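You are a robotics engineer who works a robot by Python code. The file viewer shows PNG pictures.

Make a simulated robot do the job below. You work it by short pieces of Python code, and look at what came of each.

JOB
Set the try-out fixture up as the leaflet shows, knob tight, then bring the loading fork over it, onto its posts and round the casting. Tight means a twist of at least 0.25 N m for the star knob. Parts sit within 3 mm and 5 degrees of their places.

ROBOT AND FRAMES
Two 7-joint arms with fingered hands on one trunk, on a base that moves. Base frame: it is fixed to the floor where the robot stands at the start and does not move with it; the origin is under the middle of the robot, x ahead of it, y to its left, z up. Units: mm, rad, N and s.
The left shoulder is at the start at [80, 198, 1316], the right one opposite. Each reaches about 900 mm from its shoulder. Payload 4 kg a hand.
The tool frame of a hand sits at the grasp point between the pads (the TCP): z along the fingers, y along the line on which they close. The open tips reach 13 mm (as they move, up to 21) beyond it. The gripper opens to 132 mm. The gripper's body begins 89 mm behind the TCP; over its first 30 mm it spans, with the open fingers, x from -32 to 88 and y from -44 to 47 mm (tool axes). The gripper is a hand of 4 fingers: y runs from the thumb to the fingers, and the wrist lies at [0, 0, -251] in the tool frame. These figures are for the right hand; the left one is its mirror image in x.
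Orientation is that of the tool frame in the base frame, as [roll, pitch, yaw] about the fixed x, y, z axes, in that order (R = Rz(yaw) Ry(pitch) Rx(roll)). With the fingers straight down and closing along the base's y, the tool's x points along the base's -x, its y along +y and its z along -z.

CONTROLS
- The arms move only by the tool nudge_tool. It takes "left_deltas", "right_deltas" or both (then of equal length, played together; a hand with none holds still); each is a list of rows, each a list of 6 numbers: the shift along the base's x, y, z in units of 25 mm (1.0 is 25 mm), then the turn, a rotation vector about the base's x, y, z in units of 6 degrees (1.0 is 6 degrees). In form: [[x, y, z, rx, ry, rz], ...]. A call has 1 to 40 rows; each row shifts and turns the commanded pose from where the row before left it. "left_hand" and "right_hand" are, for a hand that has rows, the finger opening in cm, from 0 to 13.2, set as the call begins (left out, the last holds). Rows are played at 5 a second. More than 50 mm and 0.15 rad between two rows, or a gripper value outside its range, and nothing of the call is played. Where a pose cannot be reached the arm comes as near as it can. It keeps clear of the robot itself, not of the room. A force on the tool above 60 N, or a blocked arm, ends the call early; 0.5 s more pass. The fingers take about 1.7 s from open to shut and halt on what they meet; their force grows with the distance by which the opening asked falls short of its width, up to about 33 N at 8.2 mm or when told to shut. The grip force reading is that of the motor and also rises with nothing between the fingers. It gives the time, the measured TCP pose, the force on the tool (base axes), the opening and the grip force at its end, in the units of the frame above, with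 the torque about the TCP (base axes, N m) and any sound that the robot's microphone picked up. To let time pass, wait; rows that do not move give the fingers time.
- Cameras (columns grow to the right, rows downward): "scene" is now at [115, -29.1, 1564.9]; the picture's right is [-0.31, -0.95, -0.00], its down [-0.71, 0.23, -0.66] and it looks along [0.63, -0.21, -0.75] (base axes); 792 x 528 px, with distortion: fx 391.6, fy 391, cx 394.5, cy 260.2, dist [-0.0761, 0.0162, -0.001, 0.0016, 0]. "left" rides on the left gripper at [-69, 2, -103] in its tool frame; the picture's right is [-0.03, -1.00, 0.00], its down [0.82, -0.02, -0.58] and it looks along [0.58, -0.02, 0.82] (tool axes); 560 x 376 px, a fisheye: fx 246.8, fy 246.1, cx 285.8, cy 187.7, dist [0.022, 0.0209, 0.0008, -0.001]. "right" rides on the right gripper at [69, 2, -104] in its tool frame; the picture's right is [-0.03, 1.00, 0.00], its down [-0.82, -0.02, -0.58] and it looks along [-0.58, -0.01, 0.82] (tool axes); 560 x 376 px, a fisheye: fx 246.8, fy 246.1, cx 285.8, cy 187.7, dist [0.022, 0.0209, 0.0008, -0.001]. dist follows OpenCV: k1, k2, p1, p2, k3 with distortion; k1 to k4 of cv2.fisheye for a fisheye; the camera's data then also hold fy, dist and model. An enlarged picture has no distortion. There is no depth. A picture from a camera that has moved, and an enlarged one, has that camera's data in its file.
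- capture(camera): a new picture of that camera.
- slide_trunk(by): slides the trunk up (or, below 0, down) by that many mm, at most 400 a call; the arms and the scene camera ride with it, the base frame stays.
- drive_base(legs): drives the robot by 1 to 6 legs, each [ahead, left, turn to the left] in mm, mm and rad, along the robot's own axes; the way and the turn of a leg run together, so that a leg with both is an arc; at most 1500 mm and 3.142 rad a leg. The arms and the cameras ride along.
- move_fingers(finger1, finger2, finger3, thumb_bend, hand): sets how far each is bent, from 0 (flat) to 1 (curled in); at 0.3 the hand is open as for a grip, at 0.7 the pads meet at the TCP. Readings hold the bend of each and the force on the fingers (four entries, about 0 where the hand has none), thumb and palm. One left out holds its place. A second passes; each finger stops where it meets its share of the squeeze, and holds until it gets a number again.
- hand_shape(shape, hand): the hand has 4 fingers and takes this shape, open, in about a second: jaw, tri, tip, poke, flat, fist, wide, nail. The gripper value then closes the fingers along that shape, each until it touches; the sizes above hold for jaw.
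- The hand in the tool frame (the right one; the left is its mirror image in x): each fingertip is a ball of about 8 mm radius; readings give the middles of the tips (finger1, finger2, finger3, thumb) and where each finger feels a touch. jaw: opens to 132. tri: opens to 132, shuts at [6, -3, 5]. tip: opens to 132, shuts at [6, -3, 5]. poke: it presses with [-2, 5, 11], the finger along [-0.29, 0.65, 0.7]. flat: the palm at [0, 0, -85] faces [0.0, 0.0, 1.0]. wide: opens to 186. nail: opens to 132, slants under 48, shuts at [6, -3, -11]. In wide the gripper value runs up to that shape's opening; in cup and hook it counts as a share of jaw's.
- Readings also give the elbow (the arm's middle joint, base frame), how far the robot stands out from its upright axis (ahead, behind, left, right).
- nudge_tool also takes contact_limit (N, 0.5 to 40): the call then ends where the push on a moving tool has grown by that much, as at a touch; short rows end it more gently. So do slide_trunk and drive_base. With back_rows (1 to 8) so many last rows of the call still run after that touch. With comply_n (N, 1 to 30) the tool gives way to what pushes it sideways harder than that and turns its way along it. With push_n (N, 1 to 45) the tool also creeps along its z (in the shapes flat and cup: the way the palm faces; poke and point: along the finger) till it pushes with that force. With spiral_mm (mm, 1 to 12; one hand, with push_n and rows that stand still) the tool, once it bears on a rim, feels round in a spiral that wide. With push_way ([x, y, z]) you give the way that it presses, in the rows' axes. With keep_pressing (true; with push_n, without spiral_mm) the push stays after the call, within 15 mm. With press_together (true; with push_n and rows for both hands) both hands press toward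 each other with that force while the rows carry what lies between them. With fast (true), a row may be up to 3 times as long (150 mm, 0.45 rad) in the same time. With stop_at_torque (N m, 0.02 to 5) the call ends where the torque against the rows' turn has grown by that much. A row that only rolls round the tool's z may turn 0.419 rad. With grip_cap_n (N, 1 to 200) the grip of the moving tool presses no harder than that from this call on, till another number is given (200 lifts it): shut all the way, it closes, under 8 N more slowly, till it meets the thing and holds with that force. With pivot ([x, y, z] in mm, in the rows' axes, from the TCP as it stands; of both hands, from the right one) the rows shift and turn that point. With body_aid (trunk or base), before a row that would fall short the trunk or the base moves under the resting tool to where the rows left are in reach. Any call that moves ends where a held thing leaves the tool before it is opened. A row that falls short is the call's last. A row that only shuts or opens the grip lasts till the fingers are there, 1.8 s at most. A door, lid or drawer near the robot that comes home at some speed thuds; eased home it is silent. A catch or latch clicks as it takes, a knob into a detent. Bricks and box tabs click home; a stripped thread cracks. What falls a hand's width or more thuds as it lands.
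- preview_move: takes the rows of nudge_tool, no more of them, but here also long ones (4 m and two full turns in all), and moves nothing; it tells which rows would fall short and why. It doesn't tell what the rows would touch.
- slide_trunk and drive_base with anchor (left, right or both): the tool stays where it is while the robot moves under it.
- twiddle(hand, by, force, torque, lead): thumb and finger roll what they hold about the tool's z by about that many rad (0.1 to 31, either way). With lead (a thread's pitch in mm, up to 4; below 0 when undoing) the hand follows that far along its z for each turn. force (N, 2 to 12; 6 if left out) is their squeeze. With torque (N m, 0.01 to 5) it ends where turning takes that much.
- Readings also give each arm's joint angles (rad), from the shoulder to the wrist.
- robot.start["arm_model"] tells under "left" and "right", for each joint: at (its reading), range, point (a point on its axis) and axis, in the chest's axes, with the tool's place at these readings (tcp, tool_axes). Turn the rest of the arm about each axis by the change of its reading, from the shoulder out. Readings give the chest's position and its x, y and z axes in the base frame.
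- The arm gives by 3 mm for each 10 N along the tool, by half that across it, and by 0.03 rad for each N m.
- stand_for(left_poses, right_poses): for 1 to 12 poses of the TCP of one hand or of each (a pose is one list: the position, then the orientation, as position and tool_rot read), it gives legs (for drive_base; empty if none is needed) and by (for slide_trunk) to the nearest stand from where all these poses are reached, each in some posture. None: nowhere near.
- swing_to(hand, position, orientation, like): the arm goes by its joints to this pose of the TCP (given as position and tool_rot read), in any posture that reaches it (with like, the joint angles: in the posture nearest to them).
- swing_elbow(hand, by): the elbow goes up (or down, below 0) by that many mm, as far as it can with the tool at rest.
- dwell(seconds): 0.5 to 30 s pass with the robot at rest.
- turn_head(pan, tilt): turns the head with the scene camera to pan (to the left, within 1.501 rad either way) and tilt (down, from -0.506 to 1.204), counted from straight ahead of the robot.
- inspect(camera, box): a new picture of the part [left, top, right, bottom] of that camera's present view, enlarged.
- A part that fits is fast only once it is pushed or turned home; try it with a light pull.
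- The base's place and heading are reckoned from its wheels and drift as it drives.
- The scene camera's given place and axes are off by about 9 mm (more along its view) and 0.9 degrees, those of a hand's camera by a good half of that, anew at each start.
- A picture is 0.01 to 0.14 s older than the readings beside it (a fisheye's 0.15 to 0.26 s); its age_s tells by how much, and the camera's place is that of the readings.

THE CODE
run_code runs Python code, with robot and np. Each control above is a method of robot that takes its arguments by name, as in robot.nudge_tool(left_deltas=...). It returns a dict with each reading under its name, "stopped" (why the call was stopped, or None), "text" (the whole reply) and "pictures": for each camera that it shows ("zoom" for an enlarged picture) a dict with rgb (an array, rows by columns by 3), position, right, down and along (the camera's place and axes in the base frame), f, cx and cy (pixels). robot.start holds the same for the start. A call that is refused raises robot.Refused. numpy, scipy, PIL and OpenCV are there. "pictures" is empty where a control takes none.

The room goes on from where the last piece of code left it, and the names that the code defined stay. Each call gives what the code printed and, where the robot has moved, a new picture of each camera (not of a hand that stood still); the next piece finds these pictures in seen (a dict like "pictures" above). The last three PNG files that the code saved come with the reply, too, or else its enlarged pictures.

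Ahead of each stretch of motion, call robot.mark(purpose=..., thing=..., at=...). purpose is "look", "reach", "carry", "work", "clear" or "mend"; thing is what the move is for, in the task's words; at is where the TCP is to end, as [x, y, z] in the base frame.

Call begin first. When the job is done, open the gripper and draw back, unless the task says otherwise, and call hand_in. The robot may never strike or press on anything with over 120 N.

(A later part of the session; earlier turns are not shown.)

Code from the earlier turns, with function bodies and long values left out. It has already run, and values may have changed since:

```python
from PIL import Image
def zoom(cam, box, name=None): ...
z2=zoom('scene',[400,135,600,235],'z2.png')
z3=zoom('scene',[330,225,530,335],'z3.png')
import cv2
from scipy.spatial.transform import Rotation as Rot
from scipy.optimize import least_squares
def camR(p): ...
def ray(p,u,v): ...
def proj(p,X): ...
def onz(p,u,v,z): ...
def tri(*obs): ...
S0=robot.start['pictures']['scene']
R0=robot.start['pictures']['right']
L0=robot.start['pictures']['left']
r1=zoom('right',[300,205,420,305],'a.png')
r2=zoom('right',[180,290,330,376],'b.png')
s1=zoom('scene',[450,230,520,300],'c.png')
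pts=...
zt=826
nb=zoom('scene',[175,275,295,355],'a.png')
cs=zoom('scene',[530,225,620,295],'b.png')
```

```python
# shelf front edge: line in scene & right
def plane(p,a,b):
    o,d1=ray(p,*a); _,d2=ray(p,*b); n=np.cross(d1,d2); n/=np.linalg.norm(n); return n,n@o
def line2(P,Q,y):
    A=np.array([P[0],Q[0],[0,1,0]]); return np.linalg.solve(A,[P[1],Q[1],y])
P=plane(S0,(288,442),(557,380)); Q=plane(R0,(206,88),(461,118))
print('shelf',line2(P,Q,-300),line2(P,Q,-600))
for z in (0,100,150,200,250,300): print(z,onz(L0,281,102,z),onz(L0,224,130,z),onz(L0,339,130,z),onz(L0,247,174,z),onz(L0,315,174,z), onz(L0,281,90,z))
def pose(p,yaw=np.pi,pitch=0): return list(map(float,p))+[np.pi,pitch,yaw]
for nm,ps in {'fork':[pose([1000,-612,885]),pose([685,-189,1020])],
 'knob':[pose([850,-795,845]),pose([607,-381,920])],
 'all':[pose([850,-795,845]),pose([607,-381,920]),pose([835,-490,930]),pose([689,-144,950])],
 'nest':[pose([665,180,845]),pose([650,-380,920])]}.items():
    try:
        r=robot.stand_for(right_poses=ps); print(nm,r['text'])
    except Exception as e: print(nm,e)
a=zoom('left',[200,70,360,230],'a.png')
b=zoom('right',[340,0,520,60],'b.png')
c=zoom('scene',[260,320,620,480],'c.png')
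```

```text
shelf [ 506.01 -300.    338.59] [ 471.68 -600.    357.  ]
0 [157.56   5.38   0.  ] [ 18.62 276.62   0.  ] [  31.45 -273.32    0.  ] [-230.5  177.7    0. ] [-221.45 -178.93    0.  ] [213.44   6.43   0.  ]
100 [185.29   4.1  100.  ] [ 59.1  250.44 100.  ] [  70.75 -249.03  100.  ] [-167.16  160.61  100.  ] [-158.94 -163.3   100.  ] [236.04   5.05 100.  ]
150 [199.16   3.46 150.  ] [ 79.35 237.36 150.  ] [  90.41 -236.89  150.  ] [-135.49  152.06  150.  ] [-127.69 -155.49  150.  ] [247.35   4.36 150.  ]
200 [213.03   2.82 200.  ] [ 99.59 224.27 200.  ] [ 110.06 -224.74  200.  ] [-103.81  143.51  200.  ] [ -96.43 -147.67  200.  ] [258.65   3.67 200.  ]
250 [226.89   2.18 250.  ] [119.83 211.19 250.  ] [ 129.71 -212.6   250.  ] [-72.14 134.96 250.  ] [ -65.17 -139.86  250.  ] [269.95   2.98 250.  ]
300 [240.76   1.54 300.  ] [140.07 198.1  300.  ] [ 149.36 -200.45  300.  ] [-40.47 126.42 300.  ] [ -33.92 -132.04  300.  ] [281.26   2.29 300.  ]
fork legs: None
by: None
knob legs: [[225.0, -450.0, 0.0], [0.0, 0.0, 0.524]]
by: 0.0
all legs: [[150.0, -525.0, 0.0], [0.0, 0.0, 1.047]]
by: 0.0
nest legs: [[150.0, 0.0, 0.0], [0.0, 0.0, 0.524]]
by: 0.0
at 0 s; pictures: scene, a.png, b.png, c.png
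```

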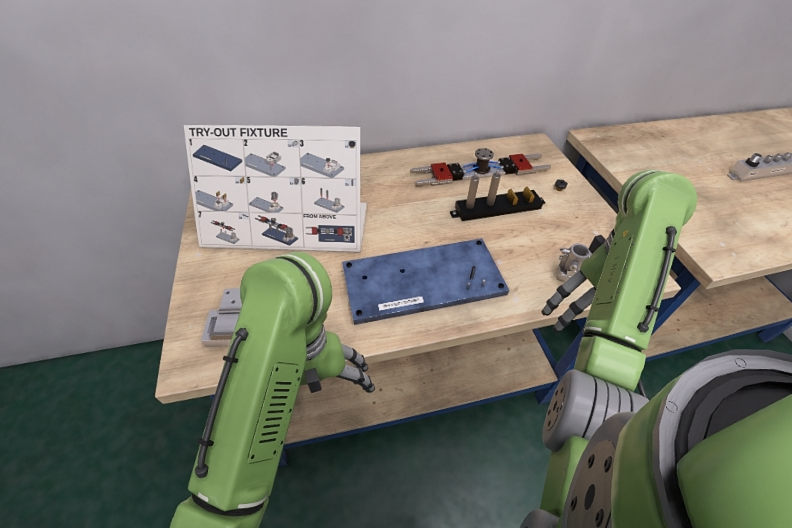

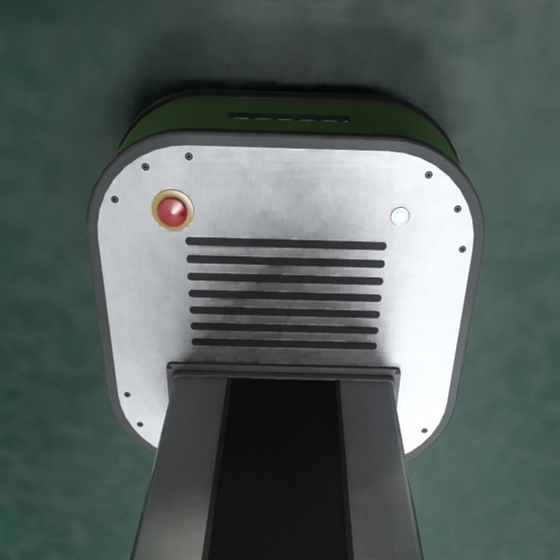

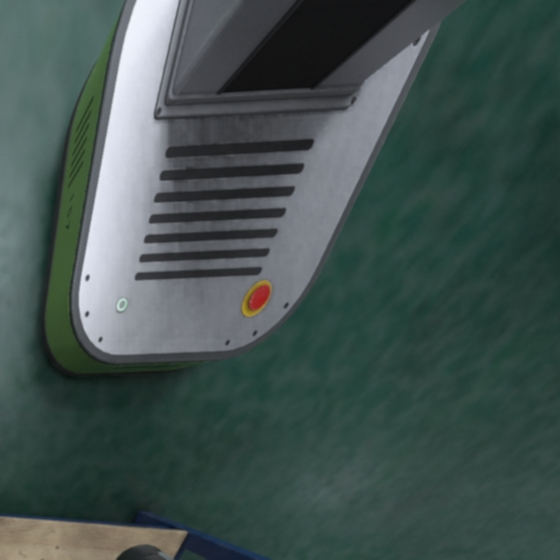

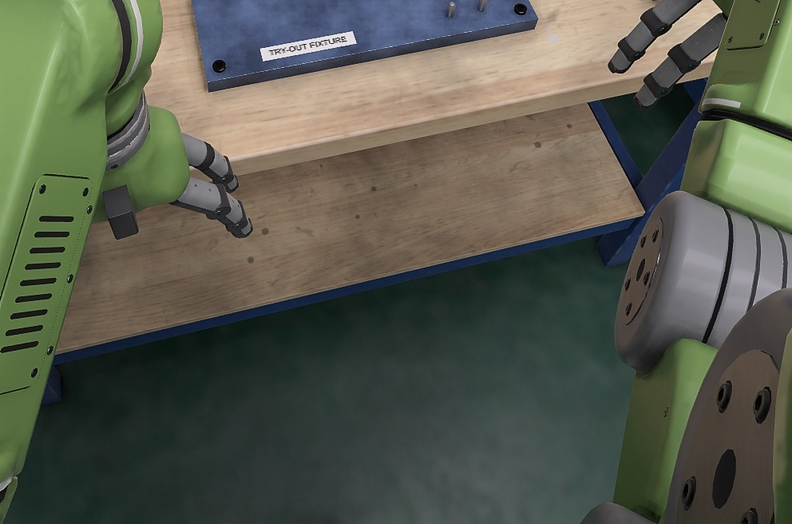

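```python
AM=robot.start['arm_model']
def fk(side,q,full=False):
    m=AM[side]; R=np.eye(3); t=np.zeros(3); pts=[]; axs=[]
    for i in range(7):
        a=np.array(m['axis'][i]); a=a/np.linalg.norm(a); p=np.array(m['point'][i])
        pts.append(R@p+t); axs.append(R@a)
        Ri=Rot.from_rotvec(a*(q[i]-m['at'][i])).as_matrix()
        t=t+R@(p-Ri@p); R=R@Ri
    P=R@np.array(m['tcp'])+t; Rt=R@np.array(m['tool_axes']).T
    return (P,Rt,np.array(pts),np.array(axs)) if full else (P,Rt)
def ik(side,P,Rt,q0=None,margin=0.03):
    m=AM[side]; rg=np.array(m['range']); q0=np.array(m['at'] if q0 is None else q0,float)
    lo,hi=rg[:,0]+margin,rg[:,1]-margin
    def f(q):
        p,R=fk(side,q)
        return np.r_[p-P,300*Rot.from_matrix(R@Rt.T).as_rotvec(),0.3*(q-q0)]
    s=least_squares(f,np.clip(q0,lo+1e-4,hi-1e-4),bounds=(lo,hi),max_nfev=60)
    return s.x,np.linalg.norm(s.fun[:6])
def Rz(a): return Rot.from_euler('z',a,degrees=True).as_matrix()
def Rx(a): return Rot.from_euler('x',a,degrees=True).as_matrix()
def Ry(a): return Rot.from_euler('y',a,degrees=True).as_matrix()
RD=np.diag([-1.,1,-1])
def down(yaw): return Rz(yaw)@RD
def ikw(side,P,Rt,stand,q0=None):
    bx,by,h,cz=stand
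    return ik(side,Rz(-h)@(np.array(P,float)-[bx,by,cz]),Rz(-h)@Rt,q0)
for cz in (1316,1230):
    print('cz',cz)
    for nm,P,yaw in [('nest pick',[665,175,845],-14),('nest above',[665,175,930],-14)]:
        print(nm,*ikw('left',P,down(yaw),(0,0,0,cz)))
for st in [(220,-430,-5,1316),(220,-430,10,1316),(220,-430,10,1250),(200,-400,20,1280)]:
    print(st)
    for side,nm,P,R in [('left','nest',[650,-385,870],down(174.5)),('left','nest',[650,-385,930],down(174.5)),
        ('right','knob',[850,-795,850],down(-5)),('right','stud',[607,-381,915],down(-5)),('right','jaw',[828,-620,880],down(-5)),
        ('right','cast',[575,-615,895],down(-20)),('right','post',[835,-490,930],down(-5)),('right','postup',[835,-490,970],down(-5)),('right','hole1',[689,-144,930],down(30)),
        ('left','post',[828,-550,930],down(175)),('left','hole1',[689,-144,930],down(175)),
        ('right','fork',[1000,-612,885],down(-5)),('right','fork25',[1000,-612,885],Rz(-5)@Ry(-25)@RD),('right','forkplace25',[685,-189,1020],Rz(-5)@Ry(-25)@RD)]:
        q0=np.array(AM[side]['at']); 
        if side=='left': q0[6]=0.8
        print('  ',side,nm,*ikw(side,P,R,st,q0))
```

```text
cz 1316
nest pick [-0.04  0.79  0.3   0.41  2.57  1.82 -2.34] 0.004305891852751028
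nest above [-0.04  0.71  0.56  0.45  2.41  2.13 -2.51] 0.0024899598209033127
cz 1230
nest pick [-0.04  0.71  0.56  0.45  2.41  2.13 -2.51] 0.0024813203360041962
nest above [-0.04  0.75  0.7   0.43  2.23  2.4  -2.69] 0.0020607268095307126
(220, -430, -5, 1316)
   left nest [-0.33 -0.48  1.21  1.13  2.25  2.38  0.99] 0.0006375005426144946
   left nest [-0.33 -0.51  1.39  1.1   2.05  2.63  0.8 ] 0.0003859449039032259
   right knob [0.19 0.84 0.21 0.46 2.56 1.84 0.8 ] 0.004334665232809975
   right stud [-0.74 -0.12  0.9   1.27  1.87  2.83  1.05] 0.0013299460290240525
   right jaw [-0.11  0.48  0.55  0.71  2.38  2.18  0.92] 0.0016794216892102821
   right cast [-0.15 -0.58  0.99  1.64  1.87  2.83  0.71] 0.0014160047865210182
   right post [-0.34  0.64  0.49  0.69  2.31  2.29  1.08] 0.002051626508534888
   right postup [-0.34  0.66  0.52  0.73  2.19  2.46  0.95] 0.001961022007970487
   right hole1 [-0.96  1.36 -0.21  0.33  2.59  1.78  1.37] 2.7470226186388933
   left post [-0.46  0.81  0.42  0.46  2.43  2.09  1.32] 0.003342918632192387
   left hole1 [ 0.33 -0.46  1.48  0.91  2.16  2.5   0.25] 0.0005160658554887089
   right fork [-0.12  1.31 -0.21  0.33  2.7   1.52  1.24] 74.4169324806949
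   right fork25 [-0.14  1.24 -0.2   0.33  2.77  1.1   1.44] 0.1909437510686286
   right forkplace25 [-1.07  0.55  0.6   0.91  1.91  2.29  1.67] 0.0018472037005935501
(220, -430, 10, 1316)
   left nest [-0.58 -0.22  1.12  0.94  2.28  2.32  1.02] 0.0006294420964175643
   left nest [-0.58 -0.23  1.27  0.92  2.1   2.57  0.84] 0.0004259244067877465
   right knob [0.52 0.51 0.5  0.64 2.46 2.03 0.64] 0.0017963946712965353
   right stud [-0.52 -0.4   1.1   1.35  1.87  2.83  1.08] 0.0012074457563251814
   right jaw [0.2  0.22 0.71 0.91 2.27 2.34 0.77] 0.0012119858531813052
   right cast [ 0.2  -0.75  0.96  1.84  1.87  2.83  0.63] 0.0015379195491263202
   right post [-0.06  0.36  0.66  0.93  2.13  2.54  0.87] 0.0014220768325737799
   right postup [-0.06  0.4   0.67  0.97  1.9   2.81  0.65] 0.001365972794728941
   right hole1 [-0.74  0.74  0.41  0.62  2.36  2.21  1.18] 0.002529514261211973
   left post [-0.7   1.36 -0.21  0.33  2.61  1.74  1.48] 16.53604292957102
   left hole1 [ 0.   -0.2   1.33  0.79  2.18  2.47  0.34] 0.0004961607176617968
   right fork [ 0.18  1.3  -0.21  0.33  2.67  1.6   1.18] 35.98309808043839
   right fork25 [0.16 0.59 0.44 0.63 2.68 1.45 1.26] 0.0021401159920627503
   right forkplace25 [-0.87  0.36  0.69  1.11  1.72  2.52  1.51] 0.0016839723296485454
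(220, -430, 10, 1250)
   left nest [-0.58 -0.23  1.29  0.91  2.08  2.59  0.82] 0.00040146467527082236
   left nest [-0.58 -0.23  1.53  0.75  1.92  2.79  0.65] 0.0003079118411225018
   right knob [0.52 0.5  0.61 0.71 2.3  2.3  0.48] 0.001444935554508916
   right stud [-0.52 -0.58  1.62  1.01  1.87  2.83  1.08] 0.0010124106738728263
   right jaw [0.2  0.27 0.75 1.   1.98 2.72 0.47] 0.0011774446534395203
   right cast [ 0.2  -1.09  1.54  1.6   1.87  2.83  0.63] 0.0011112598711471534
   right post [-0.06  0.37  0.86  0.82  1.87  2.83  0.62] 0.00095932357160114
   right postup [-0.06  0.37  1.1   0.59  1.87  2.83  0.62] 0.0007344321084861659
   right hole1 [-0.74  0.78  0.46  0.68  2.17  2.49  0.99] 0.0023161907771164494
   left post [-0.7   1.46 -0.21  0.33  2.53  1.9   1.4 ] 8.644044979506
   left hole1 [ 0.   -0.19  1.56  0.63  2.02  2.66  0.19] 0.0005768461022314512
   right fork [ 0.18  1.4  -0.21  0.33  2.6   1.76  1.11] 24.652404376495433
   right fork25 [0.16 0.58 0.55 0.7  2.6  1.67 1.16] 0.0017414419034854037
   right forkplace25 [-0.87  0.45  0.76  1.08  1.43  2.83  1.18] 0.00152859519940081
(200, -400, 20, 1280)
   left nest [-0.77  0.11  0.99  0.76  2.26  2.36  1.01] 0.0008579147388207965
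   left nest [-0.77  0.13  1.12  0.72  2.08  2.6   0.83] 0.0007173035338946262
   right knob [0.79 0.56 0.52 0.63 2.41 2.13 0.49] 0.0017638536463552982
   right stud [-0.24 -0.71  1.47  1.29  1.87  2.83  0.97] 0.001040017540754884
   right jaw [0.48 0.21 0.77 0.97 2.13 2.54 0.52] 0.0010872146544123112
   right cast [ 0.59 -0.95  1.29  1.71  1.87  2.83  0.41] 0.000968209421813418
   right post [0.21 0.28 0.79 0.98 1.87 2.83 0.53] 0.0010918249935782211
   right postup [0.21 0.24 1.08 0.73 1.87 2.83 0.53] 0.0006154944838088203
   right hole1 [-0.52  0.5   0.61  0.88  2.05  2.63  0.83] 0.0016136442572911524
   left post [-0.88  1.42 -0.21  0.33  2.63  1.69  1.5 ] 62.53669585224348
   left hole1 [-0.26  0.1   1.21  0.64  2.13  2.53  0.39] 0.0007061528399124443
   right fork [ 0.43  1.35 -0.21  0.33  2.62  1.7   1.06] 23.681583239182967
   right fork25 [0.43 0.53 0.55 0.7  2.67 1.59 1.1 ] 0.001696076218390617
   right forkplace25 [-0.66  0.18  0.91  1.21  1.44  2.83  1.14] 0.0012862802270871116
at 0 s; pictures: none, as the robot has not moved
```

```python
def rowto(P0,P1,rv=(0,0,0)): return list(map(float,np.r_[(np.array(P1)-P0)/25,np.array(rv)/6]))
P0=np.array(robot.start['right_position'])
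for d in (560,590,610,625,640):
    r=robot.preview_move(right_deltas=[rowto(P0,[80+d*0.97,-198-d*0.243,890])]); print(d,r['text'])
for ps in ([pose([1000,-612,885])],[pose([1000,-612,885],pitch=0.35)],[pose([1000,-612,885],pitch=-0.35)]):
    print(robot.stand_for(right_poses=ps)['text'])
print(Rot.from_matrix(Ry(-20)@RD).as_euler('xyz'))
```

```text
560 every row is in reach
right fingertips at the last pose, as now bent (base frame): [[603.0, -258.0, 886.0], [639.0, -258.0, 886.0], [639.0, -406.0, 887.0], [603.0, -406.0, 887.0]]
590 every row is in reach
right fingertips at the last pose, as now bent (base frame): [[632.0, -266.0, 886.0], [668.0, -266.0, 886.0], [668.0, -414.0, 887.0], [632.0, -414.0, 887.0]]
610 every row is in reach
right fingertips at the last pose, as now bent (base frame): [[651.0, -271.0, 886.0], [687.0, -271.0, 886.0], [687.0, -419.0, 887.0], [651.0, -419.0, 887.0]]
625 every row is in reach
right fingertips at the last pose, as now bent (base frame): [[666.0, -274.0, 886.0], [702.0, -274.0, 886.0], [702.0, -422.0, 887.0], [666.0, -422.0, 887.0]]
640 right hand would fall short: row 1 (row 1: the arm is stretched; short by 17.0 mm and 0.0 rad; the last pose is in reach with the trunk moved by -100.0 mm; with body_aid the robot looks for a place from which the rows are in reach)
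right fingertips at the last pose, as now bent (base frame): [[681.0, -278.0, 886.0], [717.0, -278.0, 886.0], [717.0, -426.0, 887.0], [681.0, -426.0, 887.0]]
legs: [[225.0, -450.0, 0.0], [0.0, 0.0, 1.047]]
by: -100.0
legs: [[225.0, -450.0, 0.0], [0.0, 0.0, 0.524]]
by: -200.0
legs: None
by: None
[3.14 0.35 3.14]
at 0 s; pictures: scene
```

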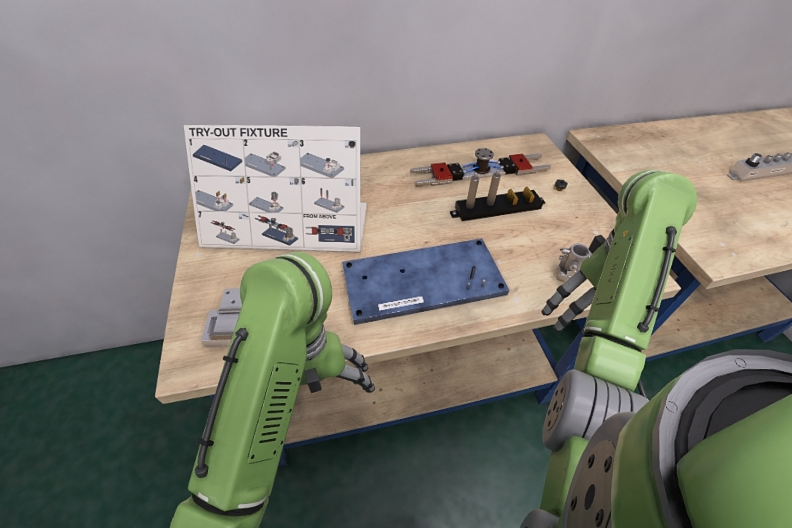

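```python
import pickle
def look(cam,X,half=None,name=None,pic=None):
    """enlarged picture about world point X"""
    p=pic if pic is not None else robot.capture(camera=cam)['pictures'][cam]
    u,v=proj(p,X); H,W=p['rgb'].shape[:2]
    hx=half or (66 if cam=='scene' else 47); hy=hx*2/3 if cam=='scene' else hx
    u=min(max(u,hx),W-hx); v=min(max(v,hy),H-hy)
    z=zoom(cam,[int(round(u-hx)),int(round(v-hy)),int(round(u+hx)),int(round(v+hy))],name); z['cam']=cam
    return z
A={}
A['plateL']=look('scene',[680,-170,846],pic=S0)
A['plateR']=look('scene',[640,-380,860],pic=S0)
A['rack']=look('scene',[830,-580,900],pic=S0,name='a.png')
A['forkL']=look('scene',[1020,-500,860],pic=S0,name='b.png')
A['forkR']=look('scene',[950,-740,860],pic=S0,name='c.png')
A['cast']=cs; A['nest']=nb
A['r_pins']=r1; A['r_rack']=r2
A['r_cast']=look('right',[575,-615,870],pic=R0)
A['r_jaws']=look('right',[825,-640,870],pic=R0)
A['r_posts']=look('right',[830,-520,920],pic=R0)
```

```text
at 0 s; pictures: a.png, b.png, c.png
```

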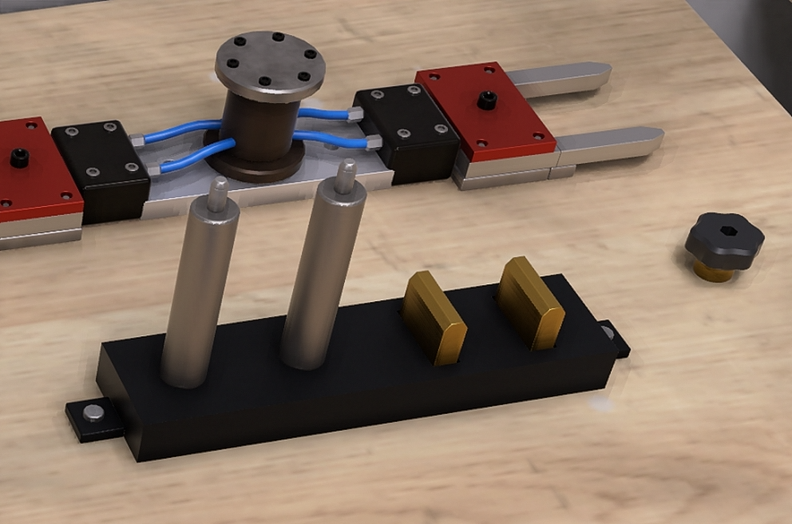

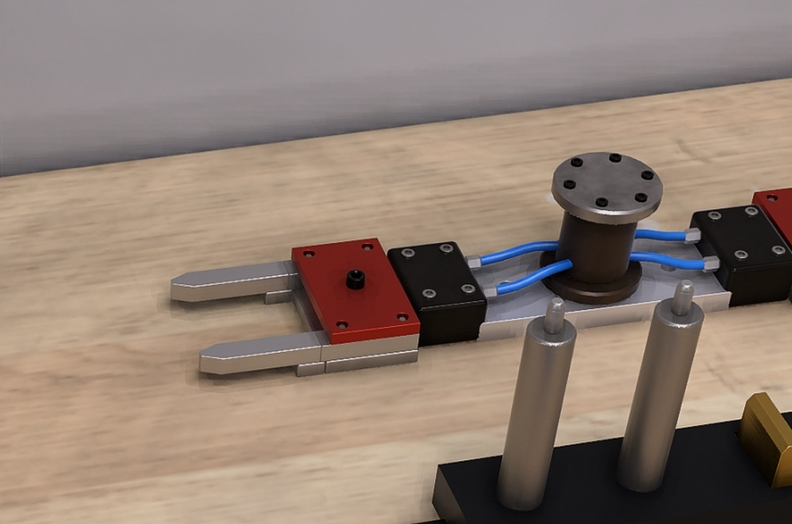

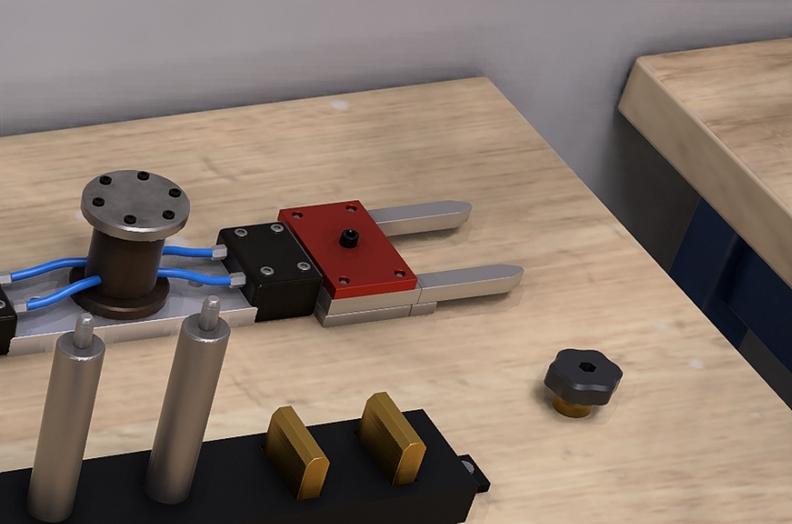

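```python
KEYS=['position','tool_rot','contact_force','ft_torque','grip_width','grasp_force','finger forces','joint angles']
def show(r,side=None,extra=()):
    print('stopped:',r['stopped'],'clock',r.get('clock'))
    for s in ([side] if side else ['left','right']):
        print(s,{k:r.get(s+'_'+k) for k in KEYS+list(extra)})
robot.mark(purpose='reach',thing='nest block (stand at the bench)',at=[597,-300,987])
r=robot.drive_base(legs=[[175,-391,0.21]])
print(r['text'])
ST=r
```

```text
clock: 2.9
left_position: [593.6, -307.9, 987.4]
left_tool_rot: [-3.142, -0.002, -2.933]
left_contact_force: [0.3, 0.4, 0.5]
left_ft_torque: [0.02, 0.0, 0.0]
left_grip_width: 131.9
left_grasp_force: 0.0
left_shape: jaw
left_bend: [0.3, 0.3, 0.3, 0.3]
left_finger forces: [0.0, 0.0, 0.0, 0.0, 0.0, 0.1]
left_fingertips: [[-18.8, 73.7, 4.8], [18.3, 73.8, 6.0], [18.0, -74.0, 5.2], [-17.9, -74.2, 5.2]]
left_joint angles: [-0.592, -0.518, 1.634, 0.944, 1.854, 2.852, -2.267]
left_elbow: [328.1, -201.8, 1128.4]
right_position: [693.5, -793.4, 988.8]
right_tool_rot: [3.141, 0.001, -2.935]
right_contact_force: [0.2, 0.6, 0.2]
right_ft_torque: [-0.01, 0.01, 0.01]
right_grip_width: 131.9
right_grasp_force: 0.0
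right_shape: jaw
right_bend: [0.3, 0.3, 0.3, 0.3]
right_finger forces: [0.0, 0.1, 0.1, 0.0, 0.0, 0.0]
right_fingertips: [[18.1, 73.9, 5.2], [-18.1, 73.9, 5.2], [-18.0, -74.1, 5.2], [17.8, -73.9, 4.3]]
right_joint angles: [0.789, -0.152, 1.382, 0.831, 1.845, 2.862, -0.517]
right_elbow: [452.6, -638.4, 1127.8]
trunk travel left (down, up): [-725.0, 115.0]
robot x, y, heading: [209.1, -381.5, 0.206]
stands out: [482.0, 275.0, 324.0, 586.0]
chest position: [214.1, -378.1, 1316.0]
chest axes: [[0.9785, 0.2062, -0.0005], [-0.2062, 0.9785, -0.0006], [0.0004, 0.0007, 1.0]]
head pan, tilt: [-0.318, 0.845]
at 3 s; pictures: scene, right, left
```

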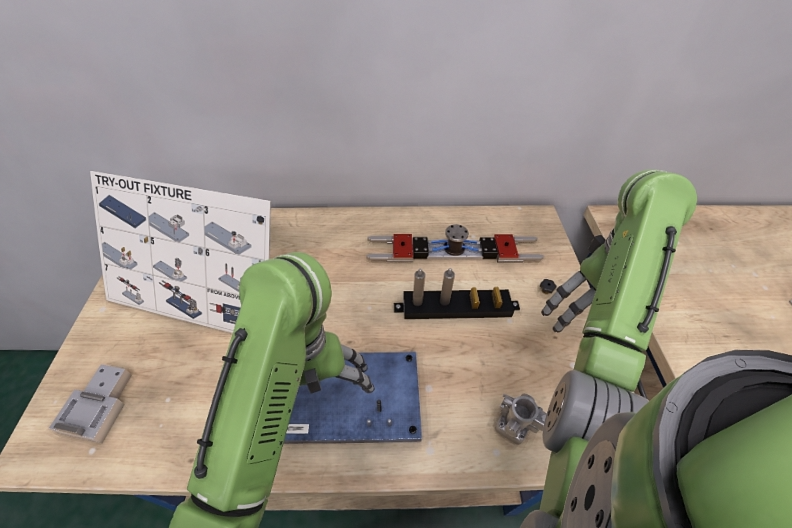

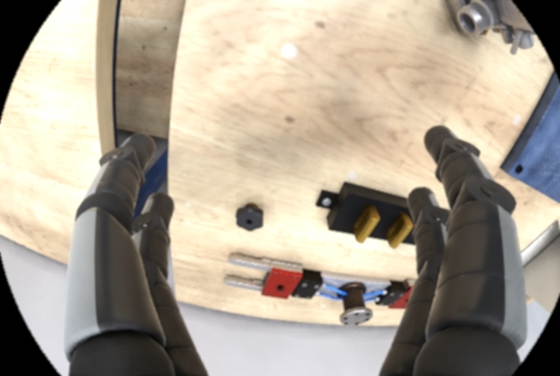

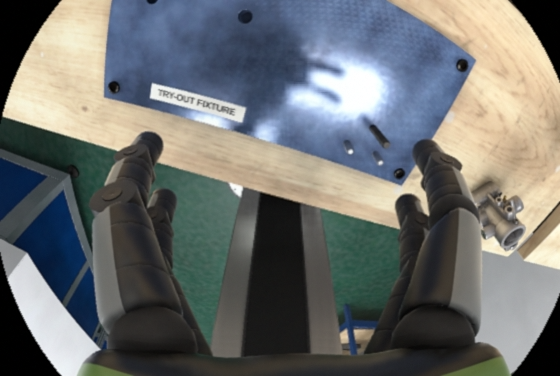

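```python
S1,R1,L1=seen['scene'],seen['right'],seen['left']
B={}
B['plateR']=look('scene',[640,-400,860],pic=S1,name='a.png')
B['l_pins']=look('left',[590,-400,860],pic=L1,name='b.png')
B['nest']=look('scene',[680,170,850],pic=S1,name='c.png')
```

```text
at 3 s; pictures: a.png, b.png, c.png
```

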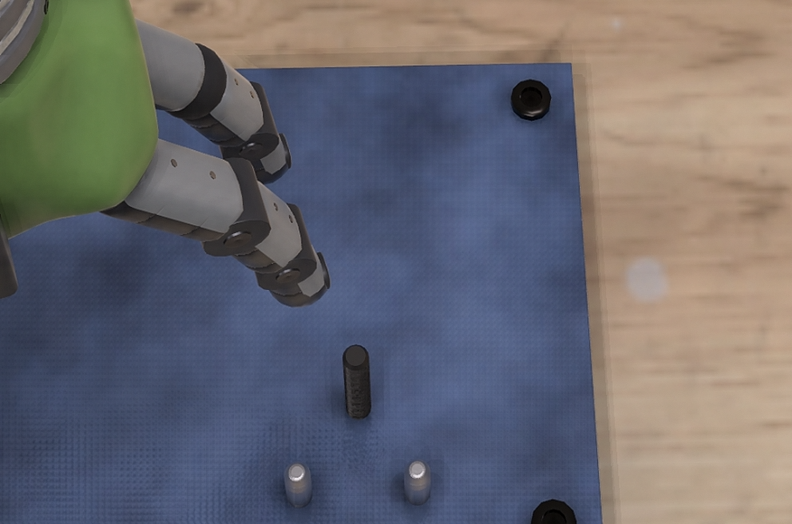

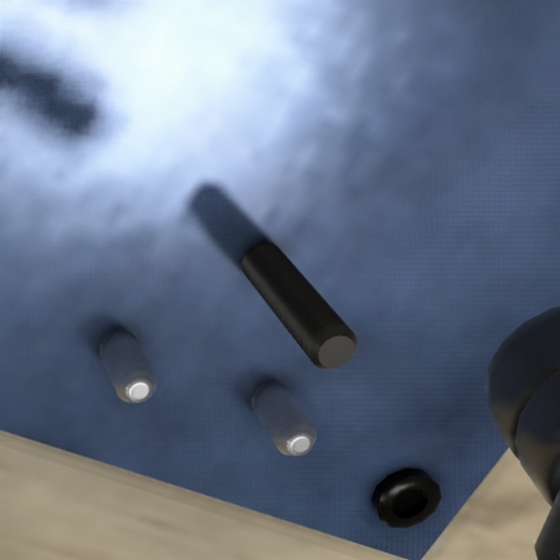

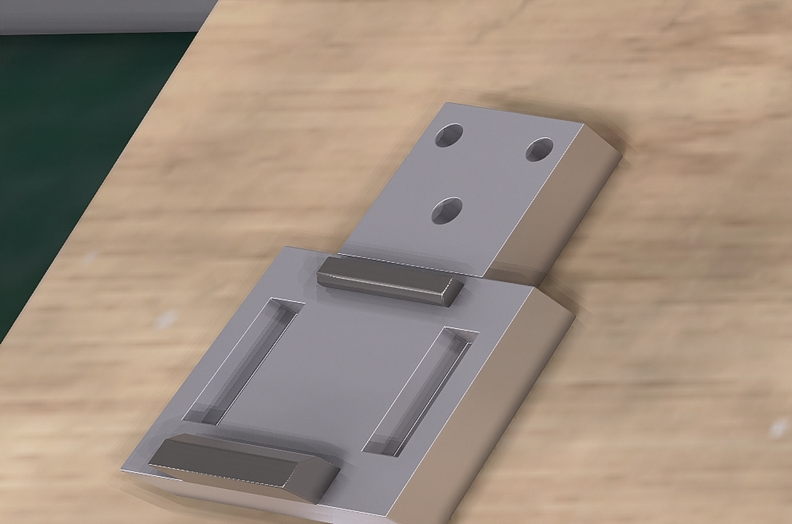

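```python
B['rack']=look('scene',[830,-585,880],pic=S1,name='a.png',half=72)
B['fork']=look('scene',[1010,-612,860],pic=S1,name='b.png',half=95)
B['cast']=look('scene',[575,-615,870],pic=S1,name='c.png')
```

```text
at 3 s; pictures: a.png, b.png, c.png
```

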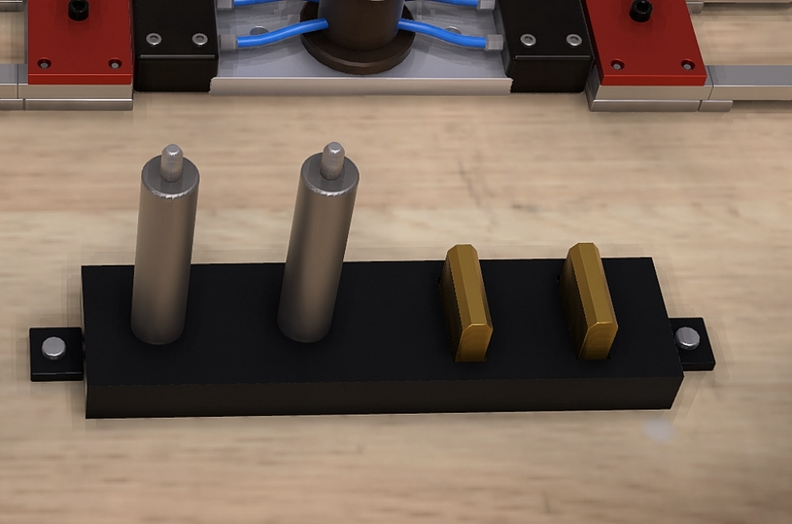

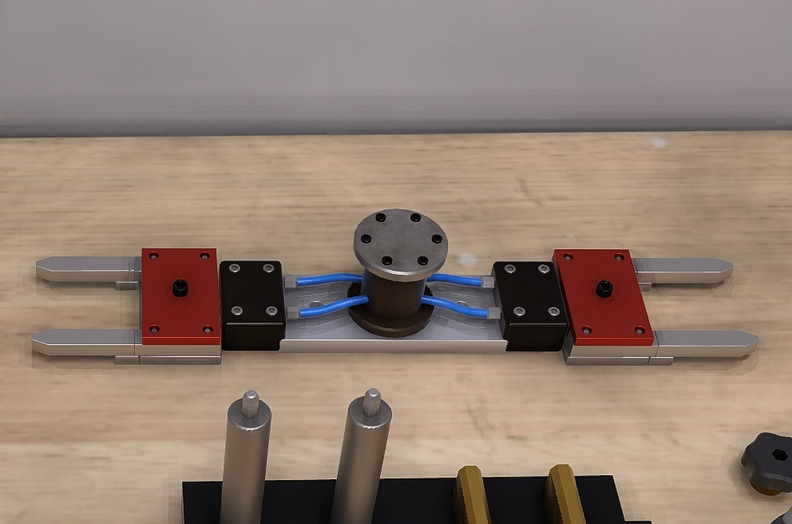

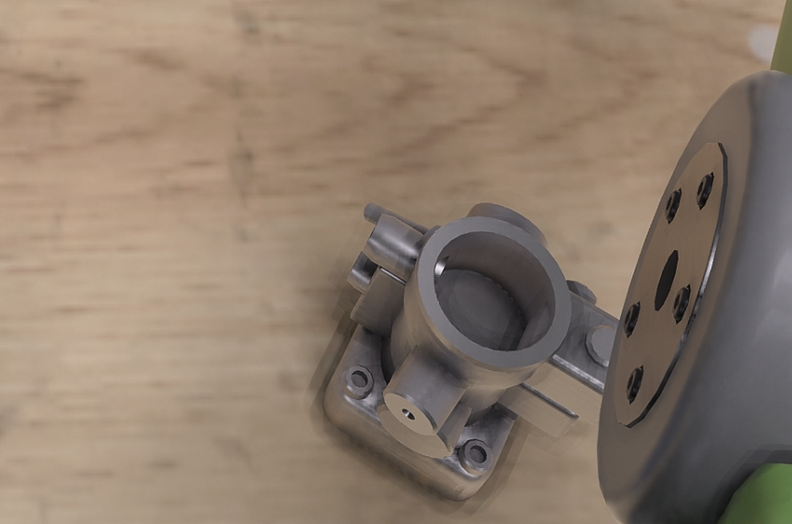

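```python
B['r_knob']=look('right',[850,-795,845],pic=R1,name='a.png')
B['r_rack']=look('right',[825,-670,860],pic=R1,name='b.png',half=55)
B['r_fork']=look('right',[1000,-670,860],pic=R1,name='c.png',half=60)
```

```text
at 3 s; pictures: a.png, b.png, c.png
```

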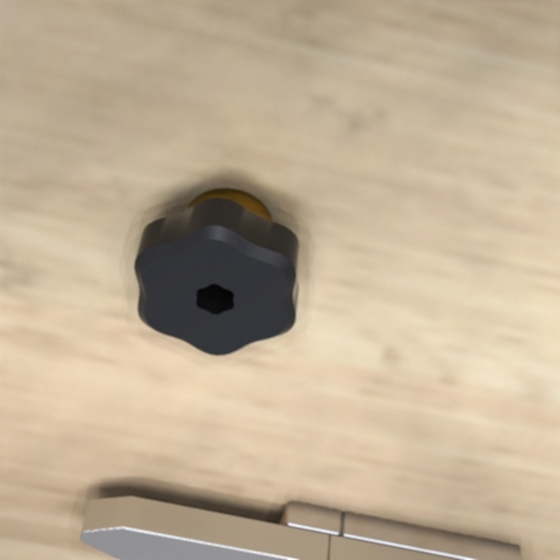

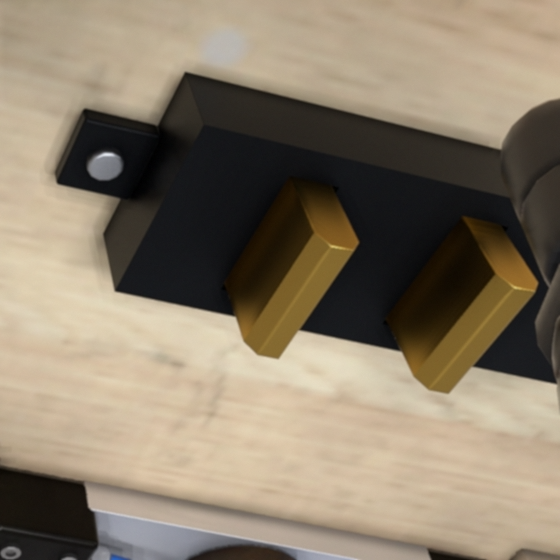

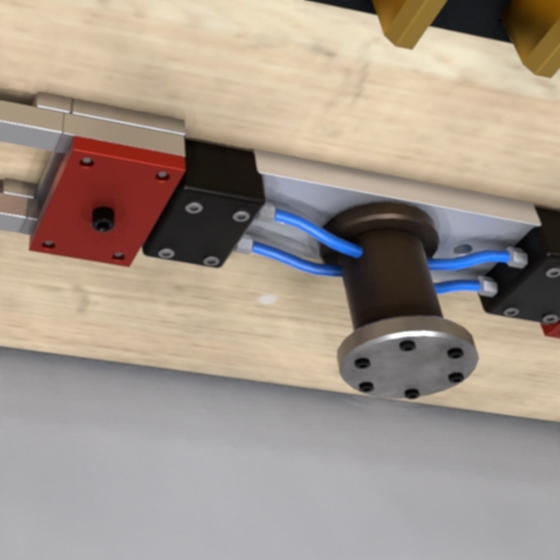

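```python
B['l_pl']=zoom('left',[95,0,265,130],'a.png')
B['l_pr']=zoom('left',[420,20,514,114],'b.png')
B['l_cast']=zoom('left',[455,175,549,269],'c.png')
```

```text
at 3 s; pictures: a.png, b.png, c.png
```

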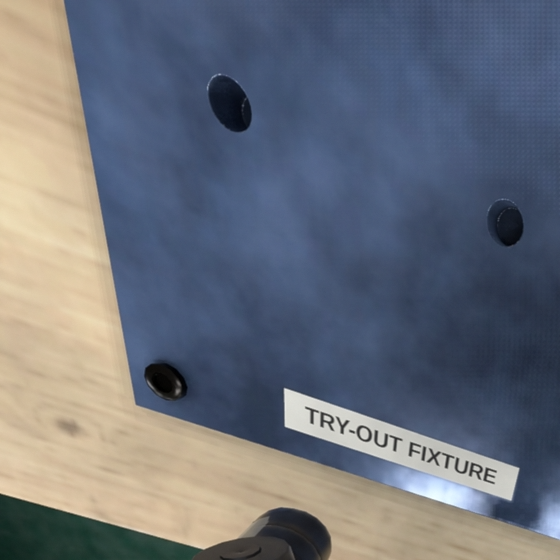

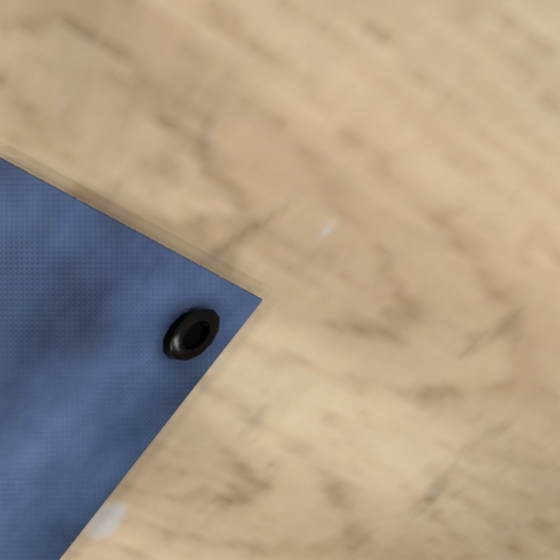

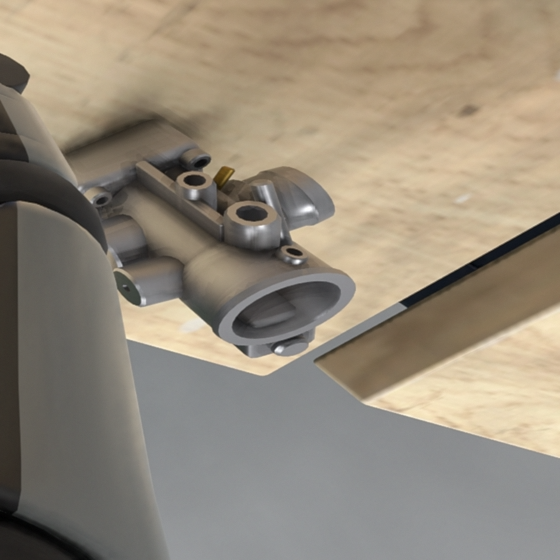

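```python
def T_of(p): 
    T=np.eye(4); R=camR(p); U,_,V=np.linalg.svd(R); T[:3,:3]=U@V; T[:3,3]=p['position']; return T
def Tt(r,s):
    T=np.eye(4); T[:3,:3]=Rot.from_euler('xyz',r[s+'_tool_rot']).as_matrix(); T[:3,3]=r[s+'_position']; return T
inv=np.linalg.inv
def pr(T): return np.r_[T[:3,3],np.degrees(Rot.from_matrix(T[:3,:3]).as_rotvec())]
for S,R,L,r in ((S0,R0,L0,robot.start),(S1,R1,L1,ST)):
    print('S->R',pr(inv(T_of(S))@T_of(R)),'S->L',pr(inv(T_of(S))@T_of(L)))
    print('   tool->R',pr(inv(Tt(r,'right'))@T_of(R)),'tool->L',pr(inv(Tt(r,'left'))@T_of(L)))
    print('   ',S['position'],R['position'],L['position'])
c=robot.capture(camera='right'); print(c['text']); print(c['pictures']['right']['position'])
print(B['r_knob']['position'],B['l_pl']['position'])
```

```text
S->R [387.52  61.94 580.32 -15.26   9.   165.93] S->L [-126.9    74.1   568.71  -76.05   -1.11  -21.21]
   tool->R [  71.7     3.82 -103.    -27.41  -28.02   88.23] tool->L [ -70.7     2.32 -102.54  -27.38   28.02  -88.3 ]
    [ 115.   -29.1 1564.9] [ 315.  -502.5 1088.8] [ 459.8   -8.6 1089.8]
S->R [386.52  59.7  580.24 -15.26   9.17 165.96] S->L [-126.31   74.76  568.8   -76.07   -1.23  -21.27]
   tool->R [  68.47    3.91 -102.87  -27.28  -27.99   88.22] tool->L [ -71.2     1.28 -102.54  -27.3    28.04  -88.34]
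    [ 329.9 -381.8 1565.1] [ 625.6 -803.7 1091.6] [ 663.2 -291.9 1089.8]
taken
[ 625.6 -803.7 1091.6]
[ 625.6 -803.7 1091.6] [ 663.2 -291.9 1089.8]
at 3 s; pictures: none, as the robot has not moved
```

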